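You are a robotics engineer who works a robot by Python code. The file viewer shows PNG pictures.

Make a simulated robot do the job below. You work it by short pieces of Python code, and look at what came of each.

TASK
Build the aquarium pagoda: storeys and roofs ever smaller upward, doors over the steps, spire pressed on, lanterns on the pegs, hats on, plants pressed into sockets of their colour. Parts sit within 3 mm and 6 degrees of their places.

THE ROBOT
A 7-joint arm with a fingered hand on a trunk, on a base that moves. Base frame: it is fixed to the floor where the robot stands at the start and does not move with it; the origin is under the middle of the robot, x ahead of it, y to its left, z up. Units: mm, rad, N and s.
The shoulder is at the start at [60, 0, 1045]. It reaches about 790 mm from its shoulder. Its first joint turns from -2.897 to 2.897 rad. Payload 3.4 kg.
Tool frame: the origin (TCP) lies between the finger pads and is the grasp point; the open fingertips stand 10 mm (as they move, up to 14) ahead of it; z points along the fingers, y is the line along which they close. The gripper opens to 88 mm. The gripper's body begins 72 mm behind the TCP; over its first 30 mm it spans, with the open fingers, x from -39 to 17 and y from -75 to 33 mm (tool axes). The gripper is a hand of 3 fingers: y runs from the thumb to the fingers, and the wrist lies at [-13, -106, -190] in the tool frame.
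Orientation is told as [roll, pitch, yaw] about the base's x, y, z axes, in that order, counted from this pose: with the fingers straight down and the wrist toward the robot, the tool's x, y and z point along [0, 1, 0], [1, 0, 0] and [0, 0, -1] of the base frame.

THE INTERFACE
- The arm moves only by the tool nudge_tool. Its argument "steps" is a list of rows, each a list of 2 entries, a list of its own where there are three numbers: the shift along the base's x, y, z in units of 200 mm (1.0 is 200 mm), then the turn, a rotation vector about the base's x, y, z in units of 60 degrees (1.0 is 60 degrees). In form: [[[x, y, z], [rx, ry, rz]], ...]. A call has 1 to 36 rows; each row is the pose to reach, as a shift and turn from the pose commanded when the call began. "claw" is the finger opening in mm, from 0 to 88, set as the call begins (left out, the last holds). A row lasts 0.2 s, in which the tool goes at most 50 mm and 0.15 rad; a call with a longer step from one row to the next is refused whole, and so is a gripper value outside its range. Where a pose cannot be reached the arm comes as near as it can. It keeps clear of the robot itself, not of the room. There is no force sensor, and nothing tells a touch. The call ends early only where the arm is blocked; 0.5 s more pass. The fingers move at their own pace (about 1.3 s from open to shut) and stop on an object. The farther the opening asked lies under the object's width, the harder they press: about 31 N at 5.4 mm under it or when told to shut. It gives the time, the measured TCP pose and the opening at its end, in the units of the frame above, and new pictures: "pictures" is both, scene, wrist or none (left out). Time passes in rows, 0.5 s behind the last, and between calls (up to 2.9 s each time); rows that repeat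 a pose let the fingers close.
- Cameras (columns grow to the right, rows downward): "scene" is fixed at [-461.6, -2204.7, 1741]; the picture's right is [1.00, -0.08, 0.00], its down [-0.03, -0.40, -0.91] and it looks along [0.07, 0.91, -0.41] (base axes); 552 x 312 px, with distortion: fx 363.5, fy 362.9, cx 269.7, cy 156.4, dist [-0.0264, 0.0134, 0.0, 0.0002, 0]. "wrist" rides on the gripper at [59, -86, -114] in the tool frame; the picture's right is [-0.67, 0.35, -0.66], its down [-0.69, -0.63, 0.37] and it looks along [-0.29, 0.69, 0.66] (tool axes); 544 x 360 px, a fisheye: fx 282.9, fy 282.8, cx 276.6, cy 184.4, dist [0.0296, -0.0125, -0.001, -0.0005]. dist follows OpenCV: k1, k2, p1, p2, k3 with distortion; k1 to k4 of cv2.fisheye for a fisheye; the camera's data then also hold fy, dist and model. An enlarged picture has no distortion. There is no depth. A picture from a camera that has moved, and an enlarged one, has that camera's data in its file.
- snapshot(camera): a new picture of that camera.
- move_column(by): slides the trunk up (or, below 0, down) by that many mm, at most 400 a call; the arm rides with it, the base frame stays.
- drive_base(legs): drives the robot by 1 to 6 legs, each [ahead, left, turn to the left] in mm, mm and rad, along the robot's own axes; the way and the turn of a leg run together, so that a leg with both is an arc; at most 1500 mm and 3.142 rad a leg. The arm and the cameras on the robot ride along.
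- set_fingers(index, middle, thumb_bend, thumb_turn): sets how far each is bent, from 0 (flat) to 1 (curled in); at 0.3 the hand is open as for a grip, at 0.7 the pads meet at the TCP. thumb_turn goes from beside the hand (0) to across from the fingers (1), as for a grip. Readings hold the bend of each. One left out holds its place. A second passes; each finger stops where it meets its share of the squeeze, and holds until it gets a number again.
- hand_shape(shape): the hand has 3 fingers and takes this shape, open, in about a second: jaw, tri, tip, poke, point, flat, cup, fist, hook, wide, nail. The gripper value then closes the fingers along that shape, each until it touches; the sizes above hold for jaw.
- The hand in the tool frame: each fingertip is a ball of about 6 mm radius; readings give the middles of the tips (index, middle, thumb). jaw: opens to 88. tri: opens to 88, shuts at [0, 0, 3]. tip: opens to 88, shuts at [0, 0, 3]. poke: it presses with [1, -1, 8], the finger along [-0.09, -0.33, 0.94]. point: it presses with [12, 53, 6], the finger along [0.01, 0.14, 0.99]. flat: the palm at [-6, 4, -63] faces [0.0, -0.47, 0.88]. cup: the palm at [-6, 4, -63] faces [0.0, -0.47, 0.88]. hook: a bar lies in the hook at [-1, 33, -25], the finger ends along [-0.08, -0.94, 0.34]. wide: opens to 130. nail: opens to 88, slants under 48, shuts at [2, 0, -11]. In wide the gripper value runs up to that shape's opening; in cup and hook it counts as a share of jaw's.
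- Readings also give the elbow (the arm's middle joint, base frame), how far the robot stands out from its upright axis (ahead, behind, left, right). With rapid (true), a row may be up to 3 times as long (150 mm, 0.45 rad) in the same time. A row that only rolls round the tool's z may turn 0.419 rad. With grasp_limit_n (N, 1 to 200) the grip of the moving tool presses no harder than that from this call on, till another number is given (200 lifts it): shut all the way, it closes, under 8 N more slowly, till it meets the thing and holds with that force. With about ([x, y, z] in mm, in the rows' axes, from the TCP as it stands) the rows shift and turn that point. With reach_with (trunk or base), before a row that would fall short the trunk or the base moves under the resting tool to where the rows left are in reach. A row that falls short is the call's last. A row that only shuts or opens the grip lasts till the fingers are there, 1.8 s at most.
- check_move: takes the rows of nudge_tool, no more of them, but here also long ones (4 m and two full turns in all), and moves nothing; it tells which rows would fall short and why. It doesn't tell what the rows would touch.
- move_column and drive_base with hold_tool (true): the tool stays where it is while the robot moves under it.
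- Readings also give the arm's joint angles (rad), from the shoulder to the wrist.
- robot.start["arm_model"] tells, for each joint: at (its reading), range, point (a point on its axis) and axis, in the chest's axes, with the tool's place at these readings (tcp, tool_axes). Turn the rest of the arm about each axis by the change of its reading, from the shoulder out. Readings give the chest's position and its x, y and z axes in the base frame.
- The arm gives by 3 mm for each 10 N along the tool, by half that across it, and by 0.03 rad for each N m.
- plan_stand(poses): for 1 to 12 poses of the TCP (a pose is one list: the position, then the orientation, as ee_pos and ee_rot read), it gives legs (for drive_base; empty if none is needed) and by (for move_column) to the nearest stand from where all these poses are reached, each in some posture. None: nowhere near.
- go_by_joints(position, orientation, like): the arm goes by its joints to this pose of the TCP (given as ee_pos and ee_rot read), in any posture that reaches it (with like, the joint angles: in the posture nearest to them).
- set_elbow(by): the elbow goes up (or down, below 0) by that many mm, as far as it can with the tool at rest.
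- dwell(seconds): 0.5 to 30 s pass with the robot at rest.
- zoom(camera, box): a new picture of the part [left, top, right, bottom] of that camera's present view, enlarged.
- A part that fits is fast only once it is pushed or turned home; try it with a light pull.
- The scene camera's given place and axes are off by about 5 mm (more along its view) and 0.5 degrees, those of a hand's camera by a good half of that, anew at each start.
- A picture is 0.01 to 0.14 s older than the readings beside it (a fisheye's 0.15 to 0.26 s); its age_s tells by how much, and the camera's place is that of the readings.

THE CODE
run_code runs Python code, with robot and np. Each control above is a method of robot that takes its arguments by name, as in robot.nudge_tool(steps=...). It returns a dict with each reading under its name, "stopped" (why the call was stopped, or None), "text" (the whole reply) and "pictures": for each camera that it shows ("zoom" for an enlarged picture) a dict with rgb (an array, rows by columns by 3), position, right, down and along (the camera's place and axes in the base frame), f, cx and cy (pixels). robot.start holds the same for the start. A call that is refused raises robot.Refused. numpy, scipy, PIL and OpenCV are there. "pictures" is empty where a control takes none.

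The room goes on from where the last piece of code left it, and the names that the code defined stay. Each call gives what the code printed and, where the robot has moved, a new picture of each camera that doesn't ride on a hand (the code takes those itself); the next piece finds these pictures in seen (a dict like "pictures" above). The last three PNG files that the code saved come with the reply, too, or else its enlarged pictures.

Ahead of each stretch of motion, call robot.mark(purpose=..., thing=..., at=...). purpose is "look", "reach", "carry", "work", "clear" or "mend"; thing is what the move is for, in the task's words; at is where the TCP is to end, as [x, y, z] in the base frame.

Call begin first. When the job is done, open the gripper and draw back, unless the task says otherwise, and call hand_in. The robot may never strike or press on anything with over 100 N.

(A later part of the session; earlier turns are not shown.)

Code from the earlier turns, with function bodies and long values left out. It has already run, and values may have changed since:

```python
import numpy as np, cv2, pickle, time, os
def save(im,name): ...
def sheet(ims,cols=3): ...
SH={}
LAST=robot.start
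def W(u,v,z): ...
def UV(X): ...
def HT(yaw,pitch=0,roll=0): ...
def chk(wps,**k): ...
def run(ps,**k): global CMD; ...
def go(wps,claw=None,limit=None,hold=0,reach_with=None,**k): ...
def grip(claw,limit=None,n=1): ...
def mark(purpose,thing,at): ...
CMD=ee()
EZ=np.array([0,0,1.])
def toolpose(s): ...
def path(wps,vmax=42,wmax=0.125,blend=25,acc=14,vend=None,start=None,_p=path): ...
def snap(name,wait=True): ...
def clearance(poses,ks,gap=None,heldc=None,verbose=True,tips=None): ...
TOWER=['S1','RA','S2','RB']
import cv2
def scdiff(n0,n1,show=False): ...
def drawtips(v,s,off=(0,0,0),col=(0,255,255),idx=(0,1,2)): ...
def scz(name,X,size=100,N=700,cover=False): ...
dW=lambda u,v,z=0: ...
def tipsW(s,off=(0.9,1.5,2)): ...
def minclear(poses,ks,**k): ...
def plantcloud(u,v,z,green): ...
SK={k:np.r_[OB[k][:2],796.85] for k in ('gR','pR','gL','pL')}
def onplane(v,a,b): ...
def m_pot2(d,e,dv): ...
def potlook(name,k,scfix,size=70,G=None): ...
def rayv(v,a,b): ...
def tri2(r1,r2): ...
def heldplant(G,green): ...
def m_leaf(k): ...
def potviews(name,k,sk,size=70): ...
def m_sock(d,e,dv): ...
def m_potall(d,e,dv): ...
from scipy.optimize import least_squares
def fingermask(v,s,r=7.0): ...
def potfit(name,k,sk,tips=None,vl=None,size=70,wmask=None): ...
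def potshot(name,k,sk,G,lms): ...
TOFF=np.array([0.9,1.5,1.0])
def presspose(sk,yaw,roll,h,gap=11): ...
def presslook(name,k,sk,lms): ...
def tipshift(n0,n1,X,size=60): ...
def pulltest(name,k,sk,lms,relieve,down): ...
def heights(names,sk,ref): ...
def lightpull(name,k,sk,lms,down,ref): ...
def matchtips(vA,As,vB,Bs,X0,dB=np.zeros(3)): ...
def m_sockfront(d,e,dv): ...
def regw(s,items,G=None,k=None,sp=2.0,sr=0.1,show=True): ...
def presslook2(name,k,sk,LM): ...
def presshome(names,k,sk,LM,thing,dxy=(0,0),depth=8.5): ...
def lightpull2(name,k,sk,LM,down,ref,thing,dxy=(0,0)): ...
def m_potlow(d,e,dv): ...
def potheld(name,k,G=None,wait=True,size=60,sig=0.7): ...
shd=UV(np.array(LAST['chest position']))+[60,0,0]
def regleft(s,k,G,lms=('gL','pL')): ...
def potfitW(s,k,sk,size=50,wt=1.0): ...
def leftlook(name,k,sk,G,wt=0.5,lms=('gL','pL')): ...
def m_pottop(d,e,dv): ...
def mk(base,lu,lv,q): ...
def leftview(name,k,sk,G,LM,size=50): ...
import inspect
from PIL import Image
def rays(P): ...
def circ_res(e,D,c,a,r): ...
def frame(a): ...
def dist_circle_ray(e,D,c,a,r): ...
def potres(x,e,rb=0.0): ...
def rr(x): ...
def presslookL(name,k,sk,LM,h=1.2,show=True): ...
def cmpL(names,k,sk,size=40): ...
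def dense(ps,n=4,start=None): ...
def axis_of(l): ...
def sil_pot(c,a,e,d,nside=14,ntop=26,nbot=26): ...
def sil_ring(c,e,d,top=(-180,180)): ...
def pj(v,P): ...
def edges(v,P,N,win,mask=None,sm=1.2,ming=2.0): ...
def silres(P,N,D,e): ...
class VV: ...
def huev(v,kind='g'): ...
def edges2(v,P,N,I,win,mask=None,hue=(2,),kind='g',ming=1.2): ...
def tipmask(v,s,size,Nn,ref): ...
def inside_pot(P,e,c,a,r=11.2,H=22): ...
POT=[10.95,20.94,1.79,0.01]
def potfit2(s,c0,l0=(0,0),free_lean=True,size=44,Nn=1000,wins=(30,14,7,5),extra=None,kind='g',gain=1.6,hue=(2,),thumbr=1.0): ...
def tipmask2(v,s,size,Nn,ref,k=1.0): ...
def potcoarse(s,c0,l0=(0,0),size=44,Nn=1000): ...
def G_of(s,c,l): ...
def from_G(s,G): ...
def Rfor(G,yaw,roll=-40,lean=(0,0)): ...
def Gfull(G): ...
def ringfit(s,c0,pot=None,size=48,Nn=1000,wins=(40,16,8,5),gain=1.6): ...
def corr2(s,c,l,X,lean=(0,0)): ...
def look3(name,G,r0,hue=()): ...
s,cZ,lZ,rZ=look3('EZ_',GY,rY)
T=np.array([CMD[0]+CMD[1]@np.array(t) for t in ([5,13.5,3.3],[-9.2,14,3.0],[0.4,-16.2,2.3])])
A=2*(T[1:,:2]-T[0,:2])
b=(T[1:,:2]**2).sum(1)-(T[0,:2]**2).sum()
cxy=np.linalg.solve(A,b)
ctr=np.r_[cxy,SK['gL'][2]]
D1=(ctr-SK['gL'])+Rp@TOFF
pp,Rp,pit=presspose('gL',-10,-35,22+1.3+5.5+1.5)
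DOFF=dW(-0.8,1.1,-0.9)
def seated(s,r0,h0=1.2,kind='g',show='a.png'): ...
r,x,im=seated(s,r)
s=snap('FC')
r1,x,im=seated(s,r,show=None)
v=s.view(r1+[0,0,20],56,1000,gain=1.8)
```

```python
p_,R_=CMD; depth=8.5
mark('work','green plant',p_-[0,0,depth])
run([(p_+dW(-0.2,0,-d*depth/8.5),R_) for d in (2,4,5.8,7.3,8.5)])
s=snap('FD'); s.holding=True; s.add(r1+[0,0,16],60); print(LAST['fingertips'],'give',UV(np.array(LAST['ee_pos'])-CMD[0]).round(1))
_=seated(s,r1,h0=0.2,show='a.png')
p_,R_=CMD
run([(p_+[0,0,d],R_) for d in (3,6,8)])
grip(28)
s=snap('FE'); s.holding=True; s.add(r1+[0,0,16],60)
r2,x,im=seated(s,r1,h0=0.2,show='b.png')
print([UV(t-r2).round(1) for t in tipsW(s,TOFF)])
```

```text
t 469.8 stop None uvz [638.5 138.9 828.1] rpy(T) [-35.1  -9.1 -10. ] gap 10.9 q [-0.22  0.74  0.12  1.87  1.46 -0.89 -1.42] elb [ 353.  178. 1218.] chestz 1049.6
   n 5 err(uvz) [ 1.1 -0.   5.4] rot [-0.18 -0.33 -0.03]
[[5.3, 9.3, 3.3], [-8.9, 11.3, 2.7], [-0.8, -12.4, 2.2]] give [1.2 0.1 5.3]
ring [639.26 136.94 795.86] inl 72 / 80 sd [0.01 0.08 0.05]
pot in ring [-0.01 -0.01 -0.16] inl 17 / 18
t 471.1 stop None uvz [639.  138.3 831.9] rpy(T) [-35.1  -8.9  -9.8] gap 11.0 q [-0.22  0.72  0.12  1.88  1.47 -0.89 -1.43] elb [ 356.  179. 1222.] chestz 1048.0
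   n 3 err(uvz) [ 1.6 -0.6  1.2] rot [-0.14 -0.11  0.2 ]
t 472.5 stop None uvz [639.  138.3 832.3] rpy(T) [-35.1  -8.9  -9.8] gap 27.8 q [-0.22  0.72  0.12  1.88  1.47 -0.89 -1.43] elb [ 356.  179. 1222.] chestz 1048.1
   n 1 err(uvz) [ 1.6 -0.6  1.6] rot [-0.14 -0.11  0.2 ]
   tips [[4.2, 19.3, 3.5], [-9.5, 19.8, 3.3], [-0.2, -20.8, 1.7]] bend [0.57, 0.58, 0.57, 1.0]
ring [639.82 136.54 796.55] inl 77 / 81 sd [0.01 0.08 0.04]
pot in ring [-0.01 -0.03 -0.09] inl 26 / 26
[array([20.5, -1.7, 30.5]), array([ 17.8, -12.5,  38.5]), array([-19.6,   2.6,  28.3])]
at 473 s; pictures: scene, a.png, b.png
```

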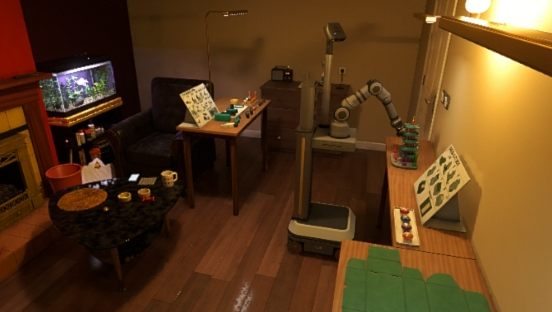

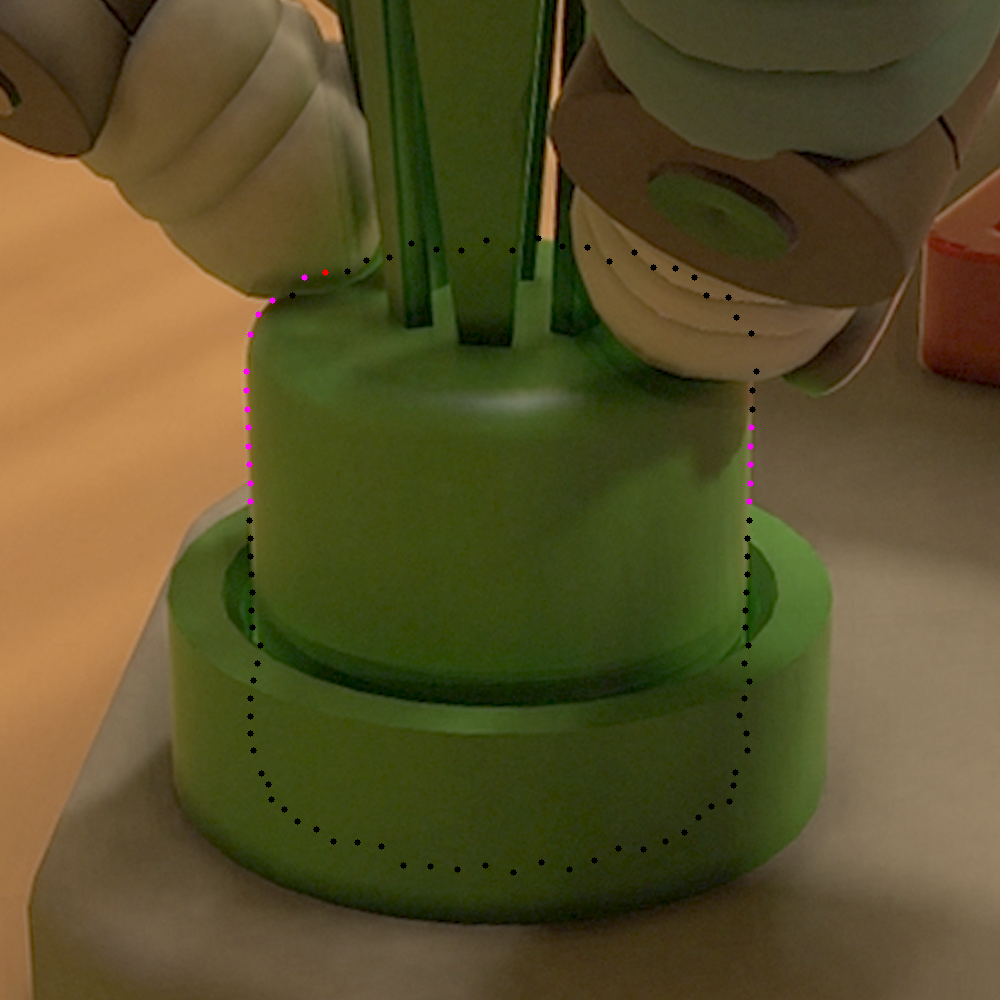

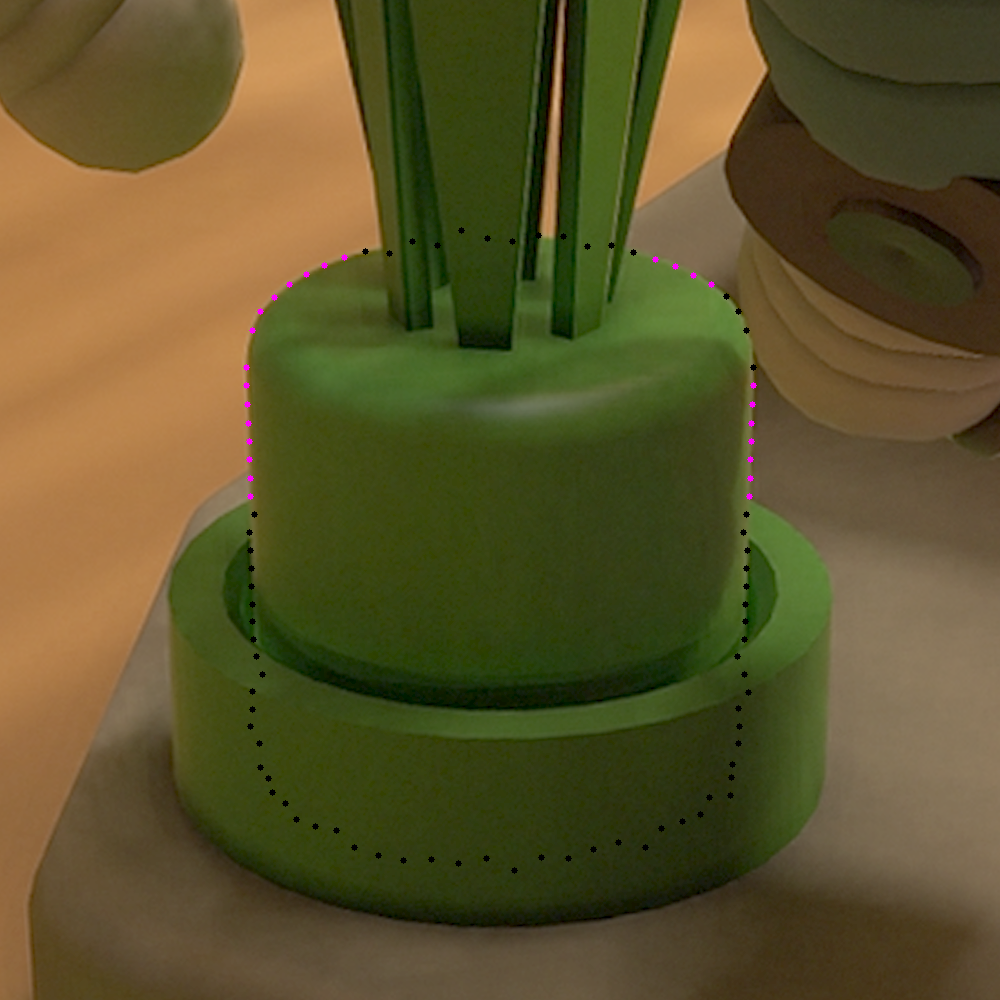

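```python
p_,R_=CMD; down=11.2
mark('work','green plant',p_-[0,0,down-2])
run([(p_+dW(0,0,-down)*f,R_) for f in (0.25,0.65,1)])
grip(18,1)
sa=snap('FFa'); sa.holding=True; sa.add(r2+[0,0,14],60); ra,x,im=seated(sa,r2,h0=0.0,show='a.png')
p_,R_=CMD
run([(p_+[0,0,d],R_) for d in (1,2)])
sb=snap('FFb'); sb.holding=True; sb.add(r2+[0,0,14],60); rb_,x,im=seated(sb,r2,h0=0.0,show='b.png')
print('camera rose',UV((sb.pose()[0]-rb_)-(sa.pose()[0]-ra)).round(2))
```

```text
t 474.0 stop None uvz [638.7 137.8 819. ] rpy(T) [-35.1  -8.9  -9.8] gap 27.8 q [-0.22  0.76  0.11  1.86  1.45 -0.89 -1.4 ] elb [ 359.  179. 1212.] chestz 1048.1
   n 3 err(uvz) [ 1.4 -1.1 -0.5] rot [-0.14 -0.11  0.2 ]
t 475.5 stop None uvz [638.4 137.8 819.1] rpy(T) [-35.1  -8.9  -9.8] gap 21.5 q [-0.22  0.76  0.11  1.87  1.45 -0.89 -1.4 ] elb [ 357.  181. 1216.] chestz 1048.1
   n 1 err(uvz) [ 1.1 -1.1 -0.4] rot [-0.14 -0.11  0.2 ]
   tips [[5.3, 15.8, 3.8], [-9.2, 17.4, 3.6], [-0.4, -17.6, 3.1]] bend [0.61, 0.6, 0.6, 1.0]
ring [640.37 136.65 797.15] inl 63 / 67 sd [0.02 0.1  0.05]
pot in ring [-0.    0.    0.02] inl 16 / 17
t 476.8 stop None uvz [638.1 136.5 820.9] rpy(T) [-35.1  -8.9  -9.8] gap 20.4 q [-0.22  0.75  0.11  1.87  1.45 -0.89 -1.4 ] elb [ 359.  183. 1218.] chestz 1048.1
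   n 2 err(uvz) [ 0.8 -2.4 -0.6] rot [-0.14 -0.11  0.2 ]
ring [640.53 136.48 796.41] inl 63 / 70 sd [0.02 0.09 0.04]
pot in ring [ 0.01 -0.01 -0.01] inl 17 / 18
camera rose [-0.2  -0.59  1.64]
at 477 s; pictures: scene, a.png, b.png
```

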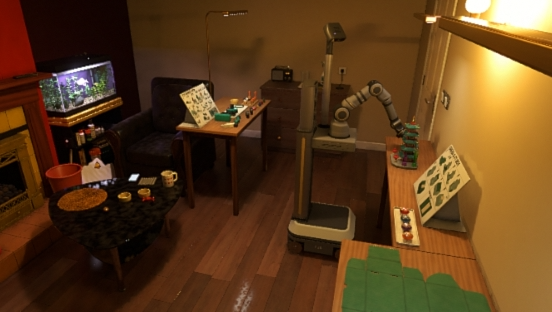

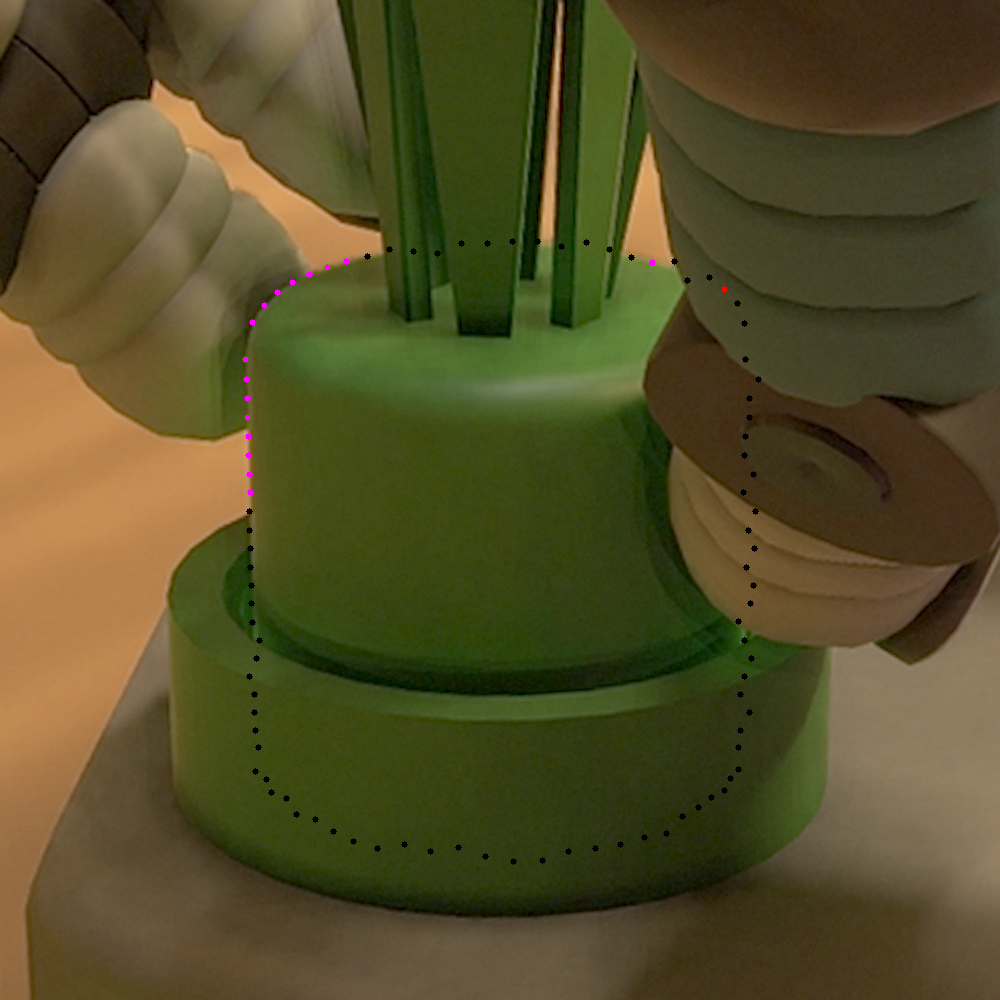

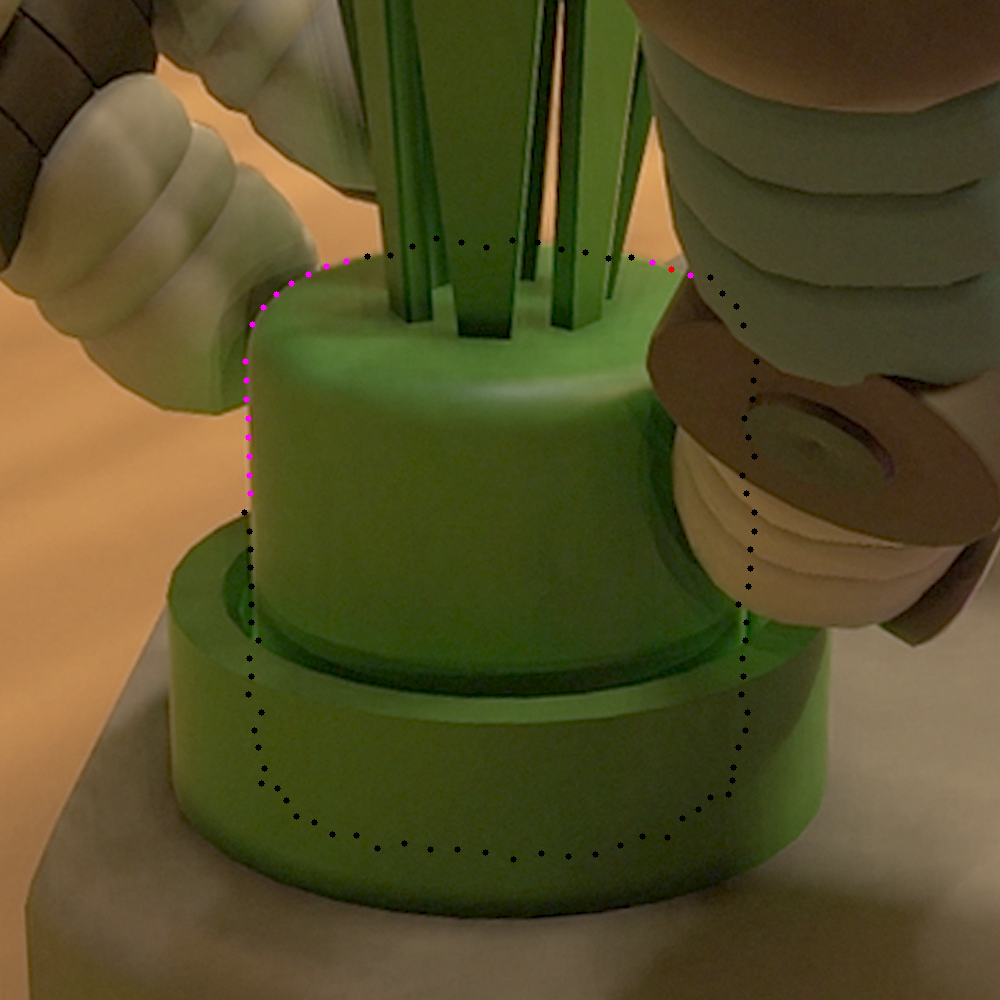

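```python
p_,R_=CMD
w1=(p_-70*R_[:,2],R_)
w2=(W(560,250,925),HT(10,4,-38))
w3=(W(470,260,950),HT(22,10,-38))
ps=path([w1,w2,w3]); D=dense(ps)
print([round(minclear([d],['in_gL'],gap=42)[0],1) for d in D[:20]])
print(minclear(D,['in_pL'],gap=42),minclear(D,TOWER+['l1','l2','tip'],gap=42))
r_=chk([w1,w2,w3])
cam=w3[0]+w3[1]@[59,-86,-114]; al=w3[1]@[-0.29,0.69,0.66]
for z in (800,930,1080): d=W(610,48,z)-cam; print(z,np.degrees(np.arccos(d@al/np.linalg.norm(d)/np.linalg.norm(al))).round(),np.linalg.norm(d).round())
```

```text
[5.8, 6.9, 8.0, 7.9, 6.2, 5.7, 5.4, 6.0, 6.8, 9.6, 12.7, 17.0, 21.8, 27.9, 35.2, 43.1, 50.7, 58.7, 67.0, 75.4]
(12.4, 'in_pL', 'finger') (19.2, 'RA', 'finger')
10 rows: every row is in reach
fingertips at the last pose, as now bent (base frame): [[546.0, 89.0, 948.0], [546.0, 78.0, 956.0], [514.0, 84.0, 945.0]]
800 29.0 436.0
930 28.0 397.0
1080 38.0 404.0
at 477 s; pictures: scene
```

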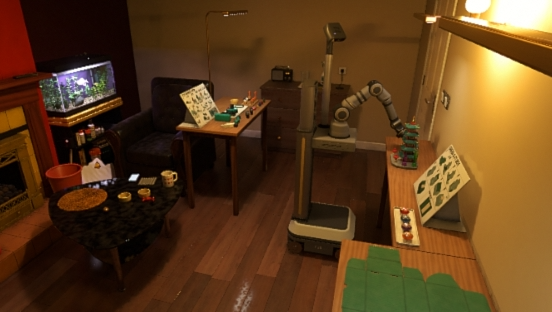

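```python
camR=np.array([[-0.67,0.35,-0.66],[-0.69,-0.63,0.37],[-0.29,0.69,0.66]])
def pixw(pose,X):
    d=camR@(pose[1].T@(X-pose[0])-[59,-86,-114]); t=np.arctan2(np.hypot(d[0],d[1]),d[2]); return np.round(np.array([276.6,184.4])+283*t*d[:2]/np.hypot(d[0],d[1]))
for (u,v_,z,yw,pi,ro) in [(470,260,950,-10,-8,-38),(440,260,980,-15,-8,-42),(430,240,1000,-10,-5,-45),(420,230,1000,-5,0,-50),(430,250,1010,-15,-5,-50)]:
    w=(W(u,v_,z),HT(yw,pi,ro)); print((u,v_,z,yw,pi,ro),[pixw(w,W(*X)) for X in ((610,48,797),(610,48,930),(610,48,1085),(535,-5,820),(640,138,900))],'wrist',np.linalg.norm(UV(w[0]+w[1]@[-13,-106,-190])-shd).round())
```

```text
(470, 260, 950, -10, -8, -38) [array([255., 204.]), array([335., 228.]), array([442., 256.]), array([254., 264.]), array([318., 163.])] wrist 357.0
(440, 260, 980, -15, -8, -42) [array([245., 166.]), array([320., 189.]), array([421., 219.]), array([243., 223.]), array([303., 126.])] wrist 361.0
(430, 240, 1000, -10, -5, -45) [array([218., 162.]), array([292., 184.]), array([394., 215.]), array([213., 219.]), array([277., 119.])] wrist 334.0
(420, 230, 1000, -5, 0, -50) [array([193., 160.]), array([269., 184.]), array([370., 215.]), array([187., 218.]), array([258., 118.])] wrist 306.0
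(430, 250, 1010, -15, -5, -50) [array([210., 141.]), array([282., 166.]), array([380., 203.]), array([204., 197.]), array([270., 103.])] wrist 363.0
at 477 s; pictures: none, as the robot has not moved
```

```python
p_,R_=CMD
w1=(p_-70*R_[:,2],R_); w2=(W(560,250,925),HT(-12,-8,-37)); w3=(W(440,265,975),HT(-15,-8,-40))
ps=path([w1,w2,w3]); D=dense(ps); print(minclear(D,['in_pL'],gap=42),minclear(D[8:],['in_gL'],gap=42),minclear(D,TOWER+['l1','l2','tip'],gap=42))
r_=chk([w1,w2,w3])
mark('clear','green plant',w3[0])
grip(42,10)
go([w1,w2,w3])
s=snap('FG')
scz('FG',W(610,48,930),300,cover=True)
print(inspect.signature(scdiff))
r_=scdiff('S_CL','S_FG')
```

```text
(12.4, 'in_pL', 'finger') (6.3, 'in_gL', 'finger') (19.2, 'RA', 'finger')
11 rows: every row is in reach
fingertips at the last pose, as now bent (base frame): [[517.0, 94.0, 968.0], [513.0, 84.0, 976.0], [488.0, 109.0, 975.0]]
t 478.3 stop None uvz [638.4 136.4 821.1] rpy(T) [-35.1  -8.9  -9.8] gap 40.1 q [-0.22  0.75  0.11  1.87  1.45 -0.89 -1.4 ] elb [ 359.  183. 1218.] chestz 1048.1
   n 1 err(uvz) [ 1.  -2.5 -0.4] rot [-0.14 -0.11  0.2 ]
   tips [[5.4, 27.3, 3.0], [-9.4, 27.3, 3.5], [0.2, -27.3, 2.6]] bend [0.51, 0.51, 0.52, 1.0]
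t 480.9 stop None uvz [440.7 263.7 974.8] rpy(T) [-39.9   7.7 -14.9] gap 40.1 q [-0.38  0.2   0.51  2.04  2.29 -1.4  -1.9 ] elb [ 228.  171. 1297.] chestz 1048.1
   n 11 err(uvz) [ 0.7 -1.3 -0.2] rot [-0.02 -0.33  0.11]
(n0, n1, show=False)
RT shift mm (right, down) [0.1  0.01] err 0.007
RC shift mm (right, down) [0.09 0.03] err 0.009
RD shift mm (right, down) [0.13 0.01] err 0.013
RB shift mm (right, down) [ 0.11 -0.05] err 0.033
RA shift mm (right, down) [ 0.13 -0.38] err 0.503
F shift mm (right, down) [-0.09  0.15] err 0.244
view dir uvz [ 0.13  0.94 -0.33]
at 481 s; pictures: scene, 2101_zoom.png, 2102_zoom.png, 2103_zoom.png
```

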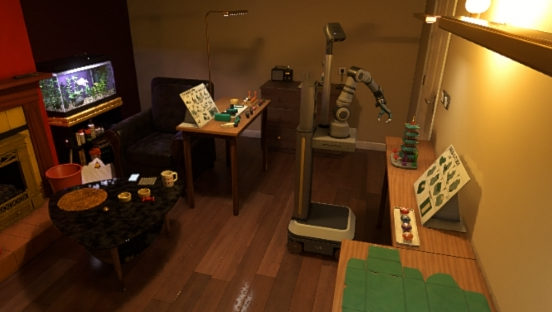

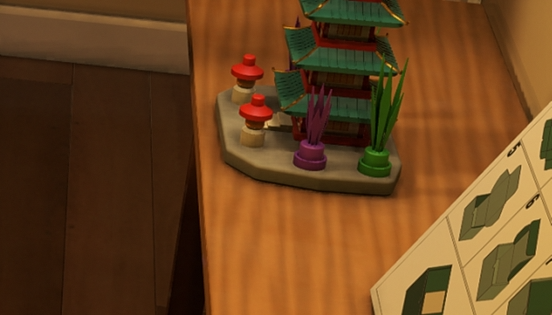

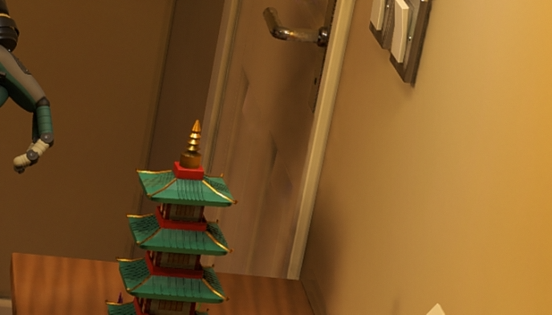

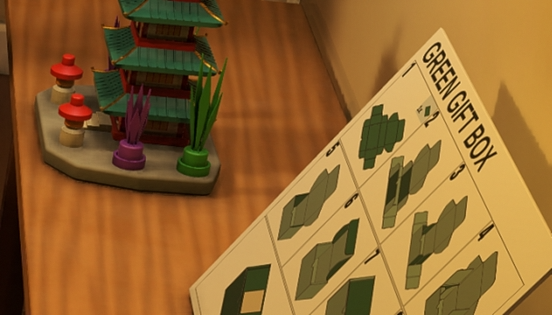

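```python
sc=SH['S_FG']; v=sc.view(W(600,40,930),340,1100,gain=1.5); save(v.im,'a.png')
s=SH['FG']
for X,sz in ((W(600,90,830),170),(W(540,45,830),170),(W(610,48,920),170),(W(610,48,1020),170),(W(620,137,830),110)):
    try: s.add(X,sz)
    except Exception as e: print(e)
v=s.view(W(595,70,915),340,1100,gain=1.6); save(v.im,'b.png')
v=s.view(W(590,110,835),170,1100,gain=1.7); save(v.im,'c.png')
```

```text
at 481 s; pictures: a.png, b.png, c.png
```

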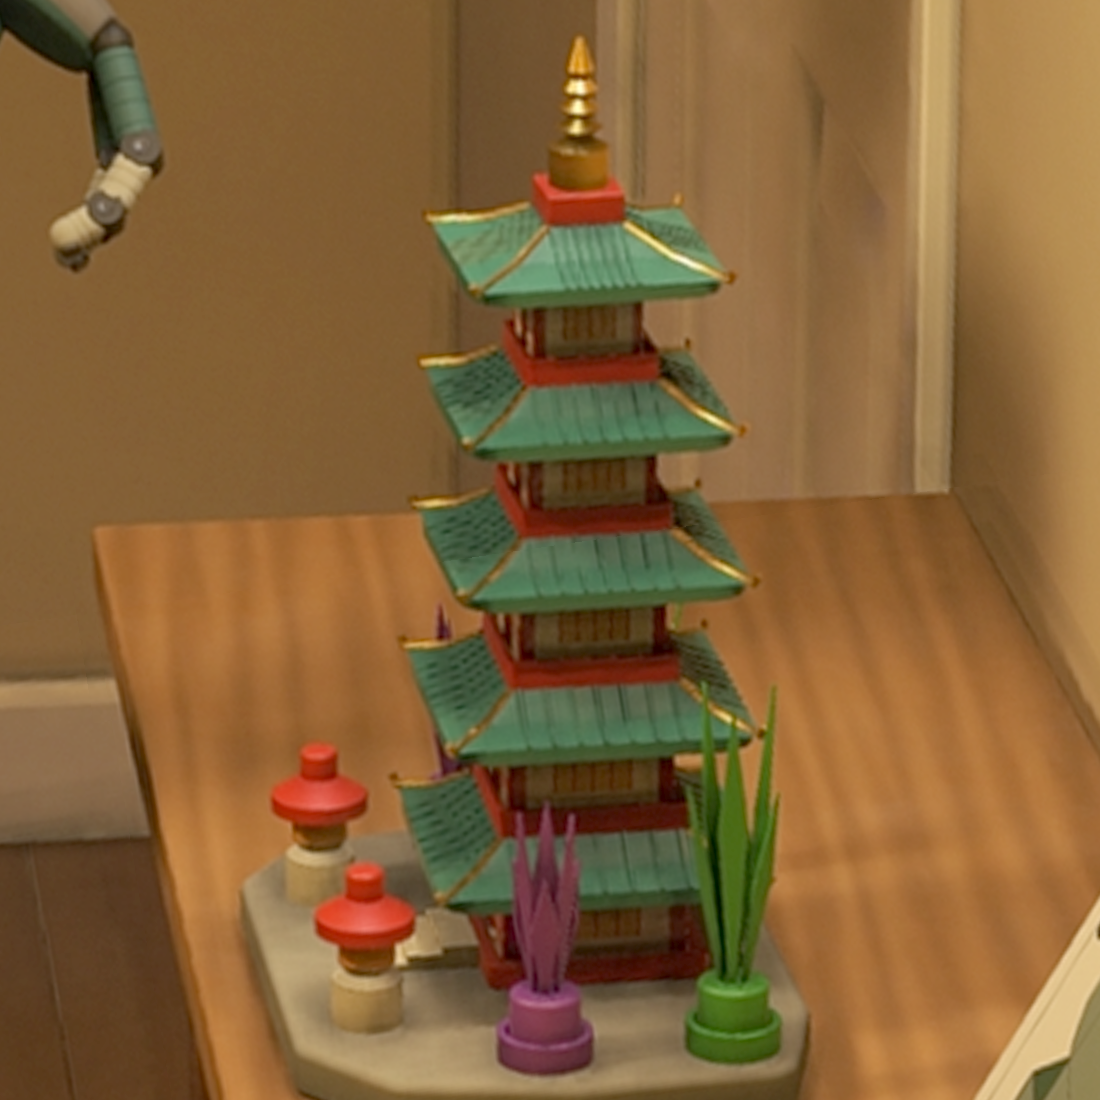

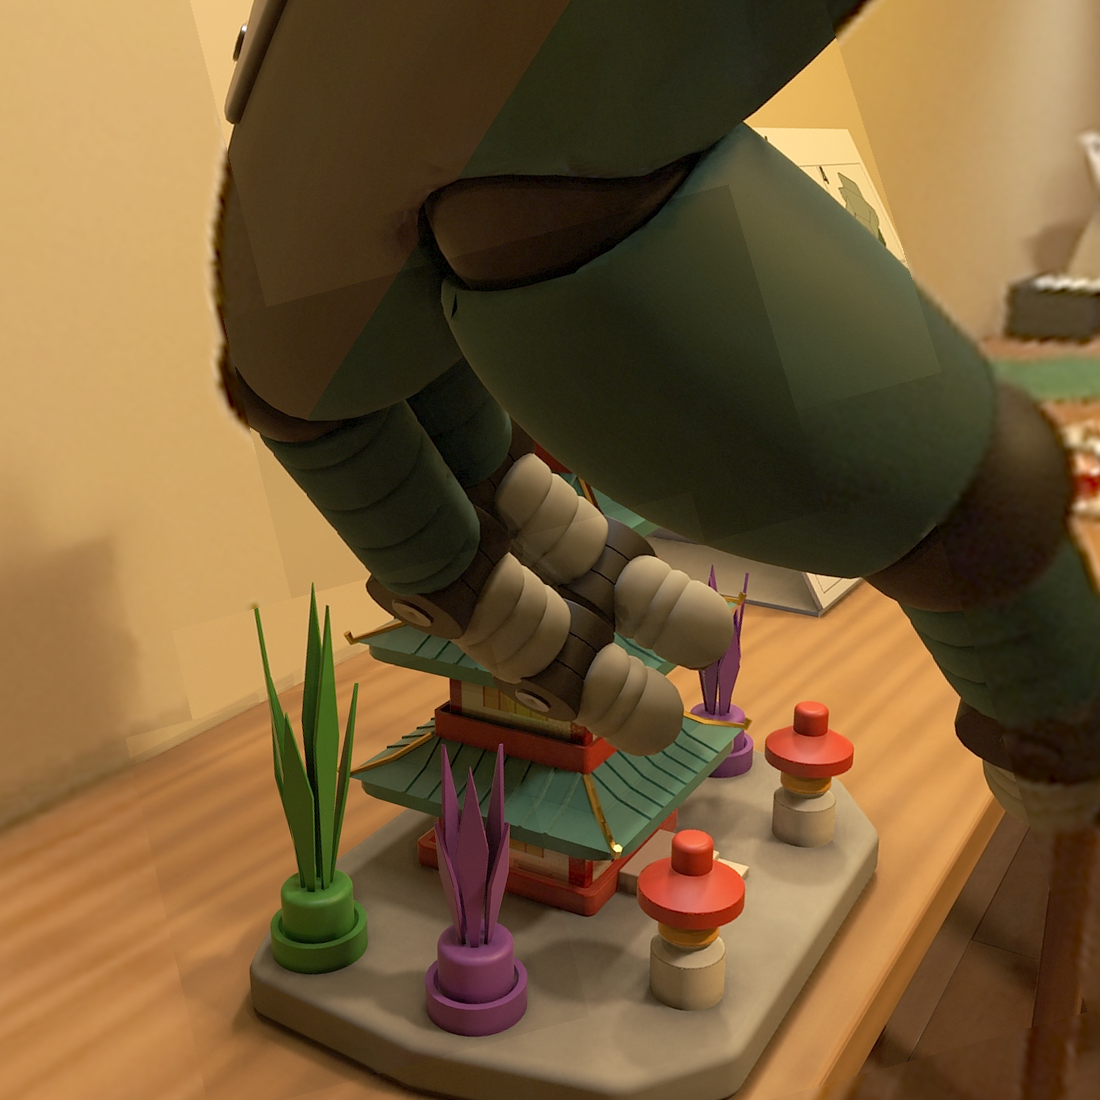

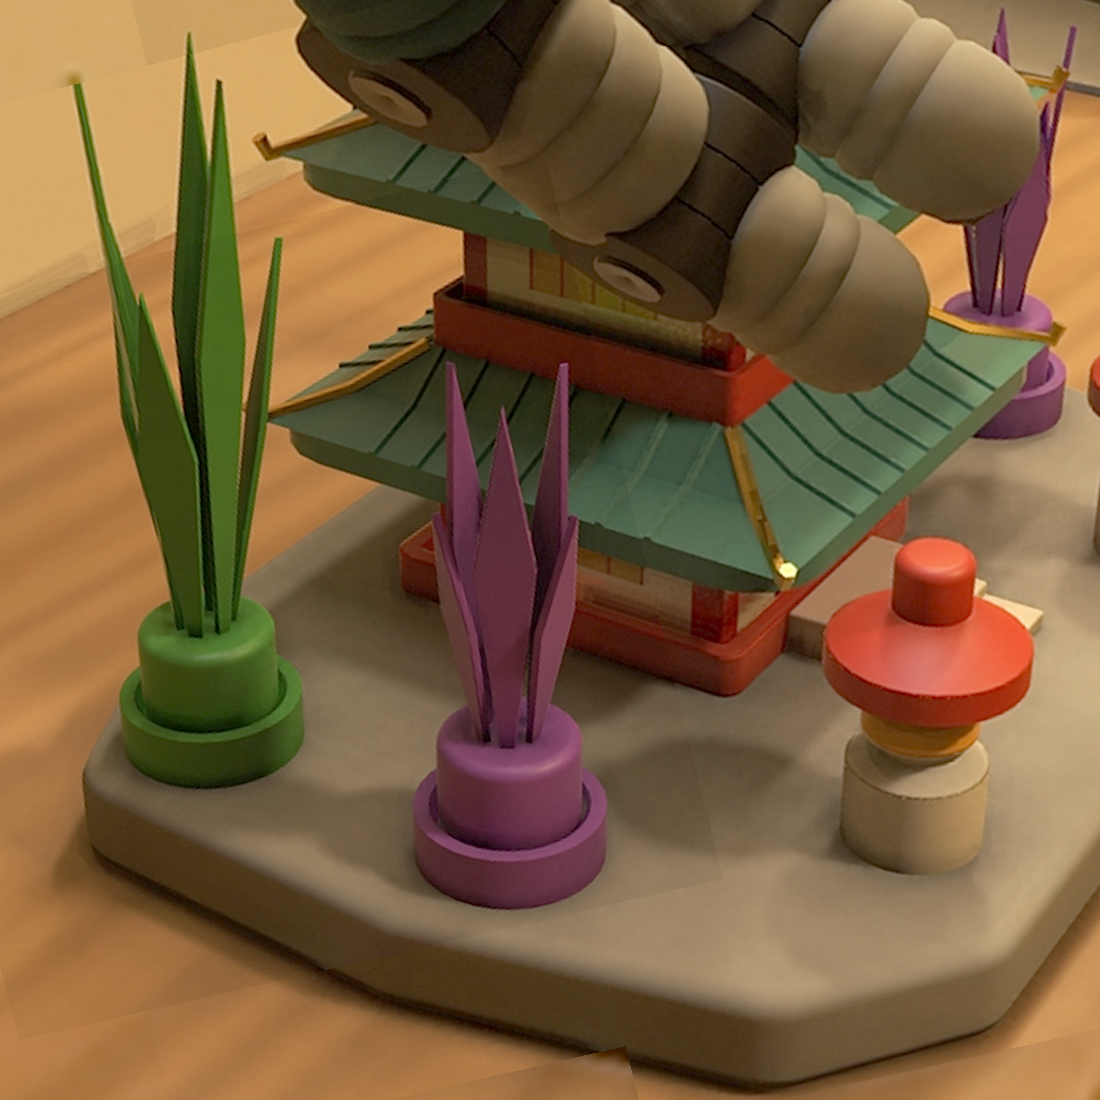

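```python
ims=[]
sc=SH['S_FG']
for sk,ref in (('gR','S_DUb'),('pR','S_EDb')):
    sc.add(SK[sk]+[0,0,15],70); f0=sc.fix; sc.fix=SH[ref].fix
    for c_ in (SH[ref],sc):
        v=c_.view(SK[sk]+[0,0,15],50,350,gain=1.8); v.line(np.array([SK[sk]+[10*np.cos(a),10*np.sin(a),22] for a in np.linspace(0,6.283,30)]),(255,255,0)); ims.append(v)
    sc.fix=f0
save(sheet(ims,4),'a.png')
s=SH['FG']
for sk in ('gL','pL'):
    s.add(SK[sk]+[0,0,12],60)
    e=s.pose()[0]; r0=SK[sk].copy()
    try:
        r0,_=ringfit(s,r0,pot=(r0,(0,0)),wins=(70,40,16,8),gain=1.8); seated(s,r0,h0=0.0,show='b.png' if sk=='pL' else None)
    except Exception as ex: print(sk,ex)
r=robot.zoom(camera='scene',box=[320,100,552,312]); now=r['pictures']['zoom']['rgb']
a0=robot.start['pictures']['scene']['rgb']; a1=robot.snapshot(camera='scene')['pictures']['scene']['rgb']
Image.fromarray(np.vstack([a0,a1])).resize((1104,1248),Image.LANCZOS).save('c.png')
```

```text
ring [638.49 136.22 796.65] inl 66 / 79 sd [0.08 0.19 0.14]
ring [638.66 136.04 796.48] inl 68 / 79 sd [0.09 0.21 0.16]
pot in ring [ 0.   -0.03 -0.18] inl 23 / 29
ring [580.41 135.01 797.  ] inl 71 / 81 sd [0.05 0.18 0.15]
ring [580.49 134.89 796.89] inl 73 / 82 sd [0.06 0.22 0.17]
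pot in ring [-0.01 -0.05 -0.12] inl 21 / 25
at 481 s; pictures: a.png, b.png, c.png
```

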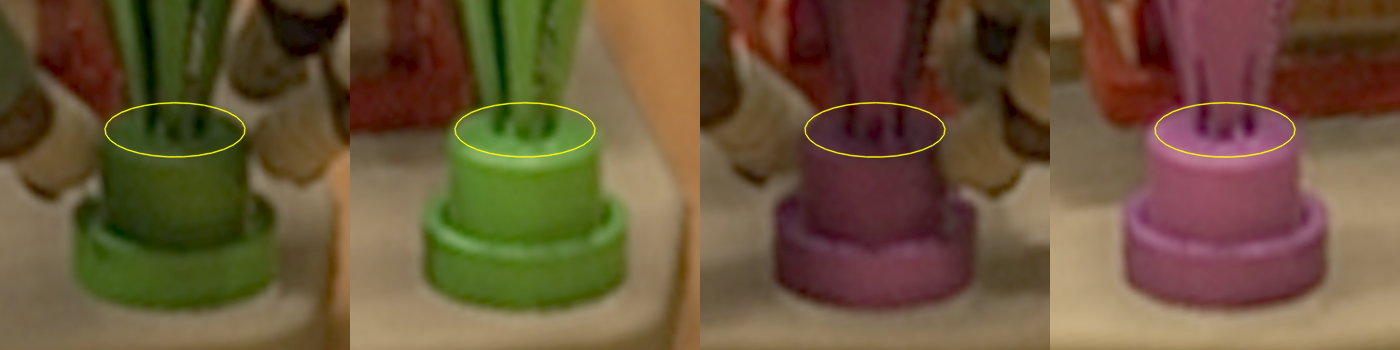

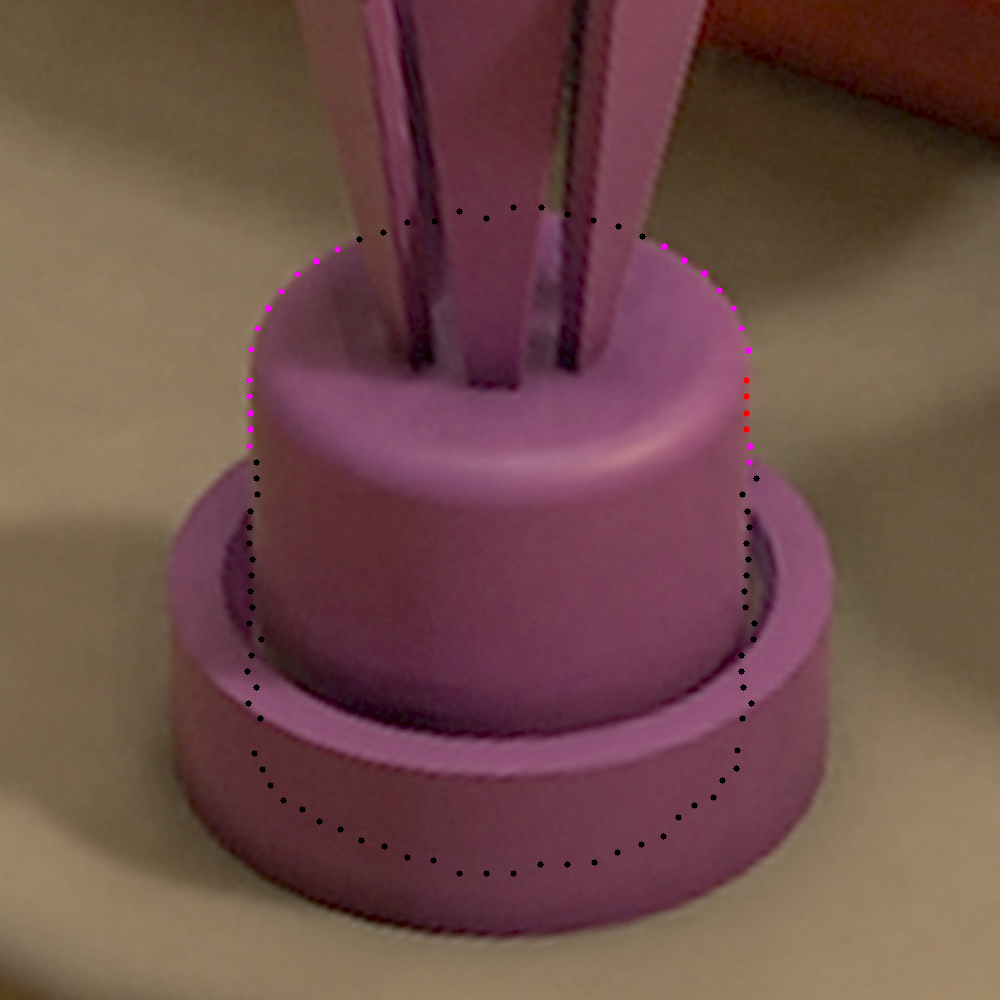

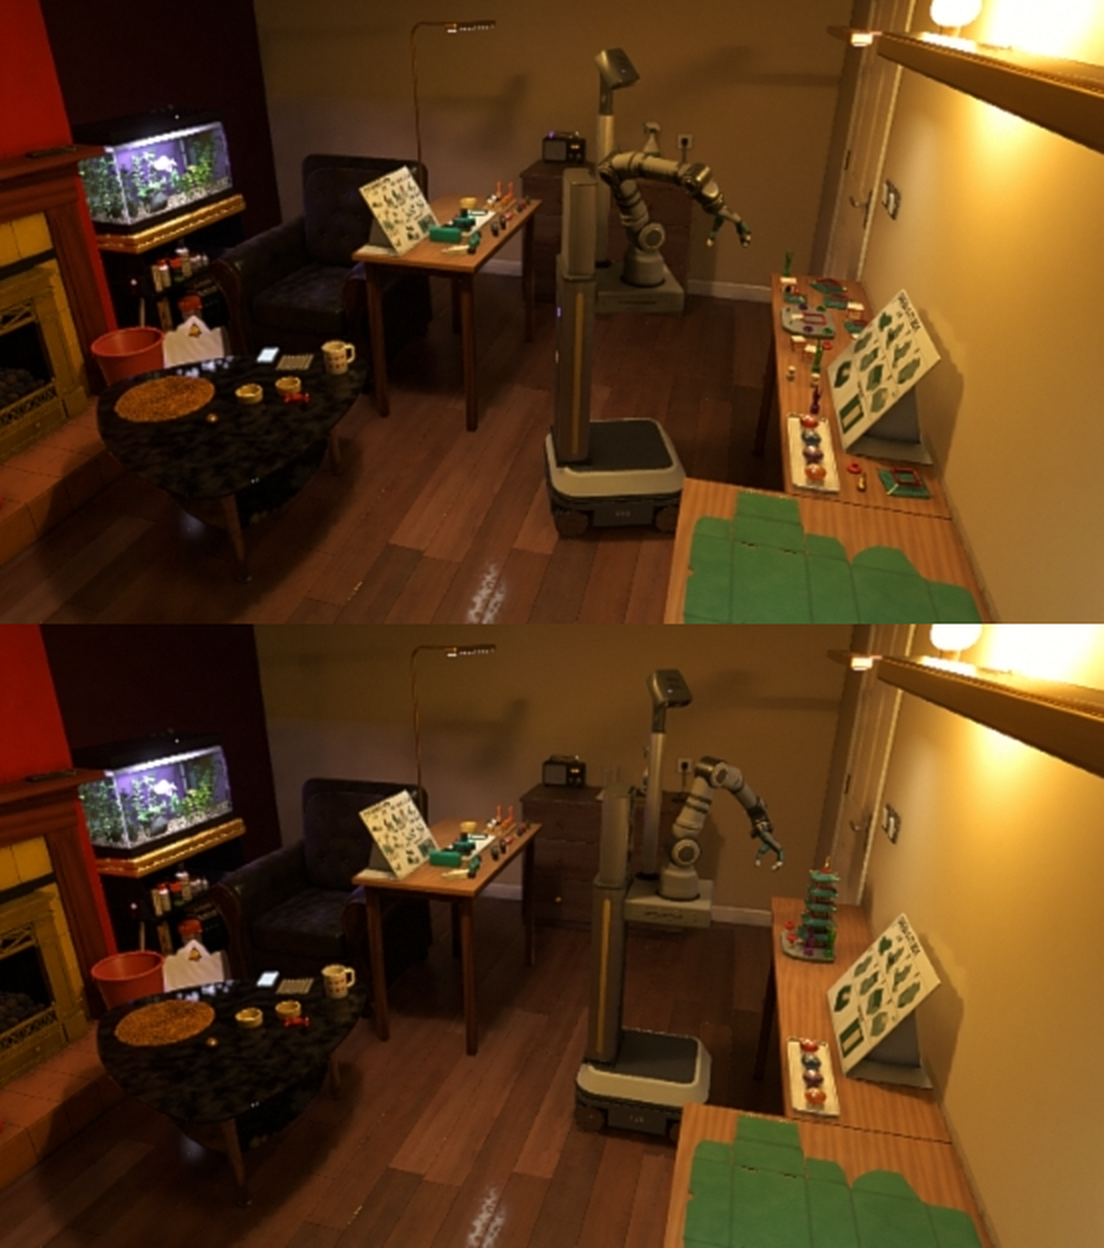

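Request:
hand_in()

```text
Handed in.
```

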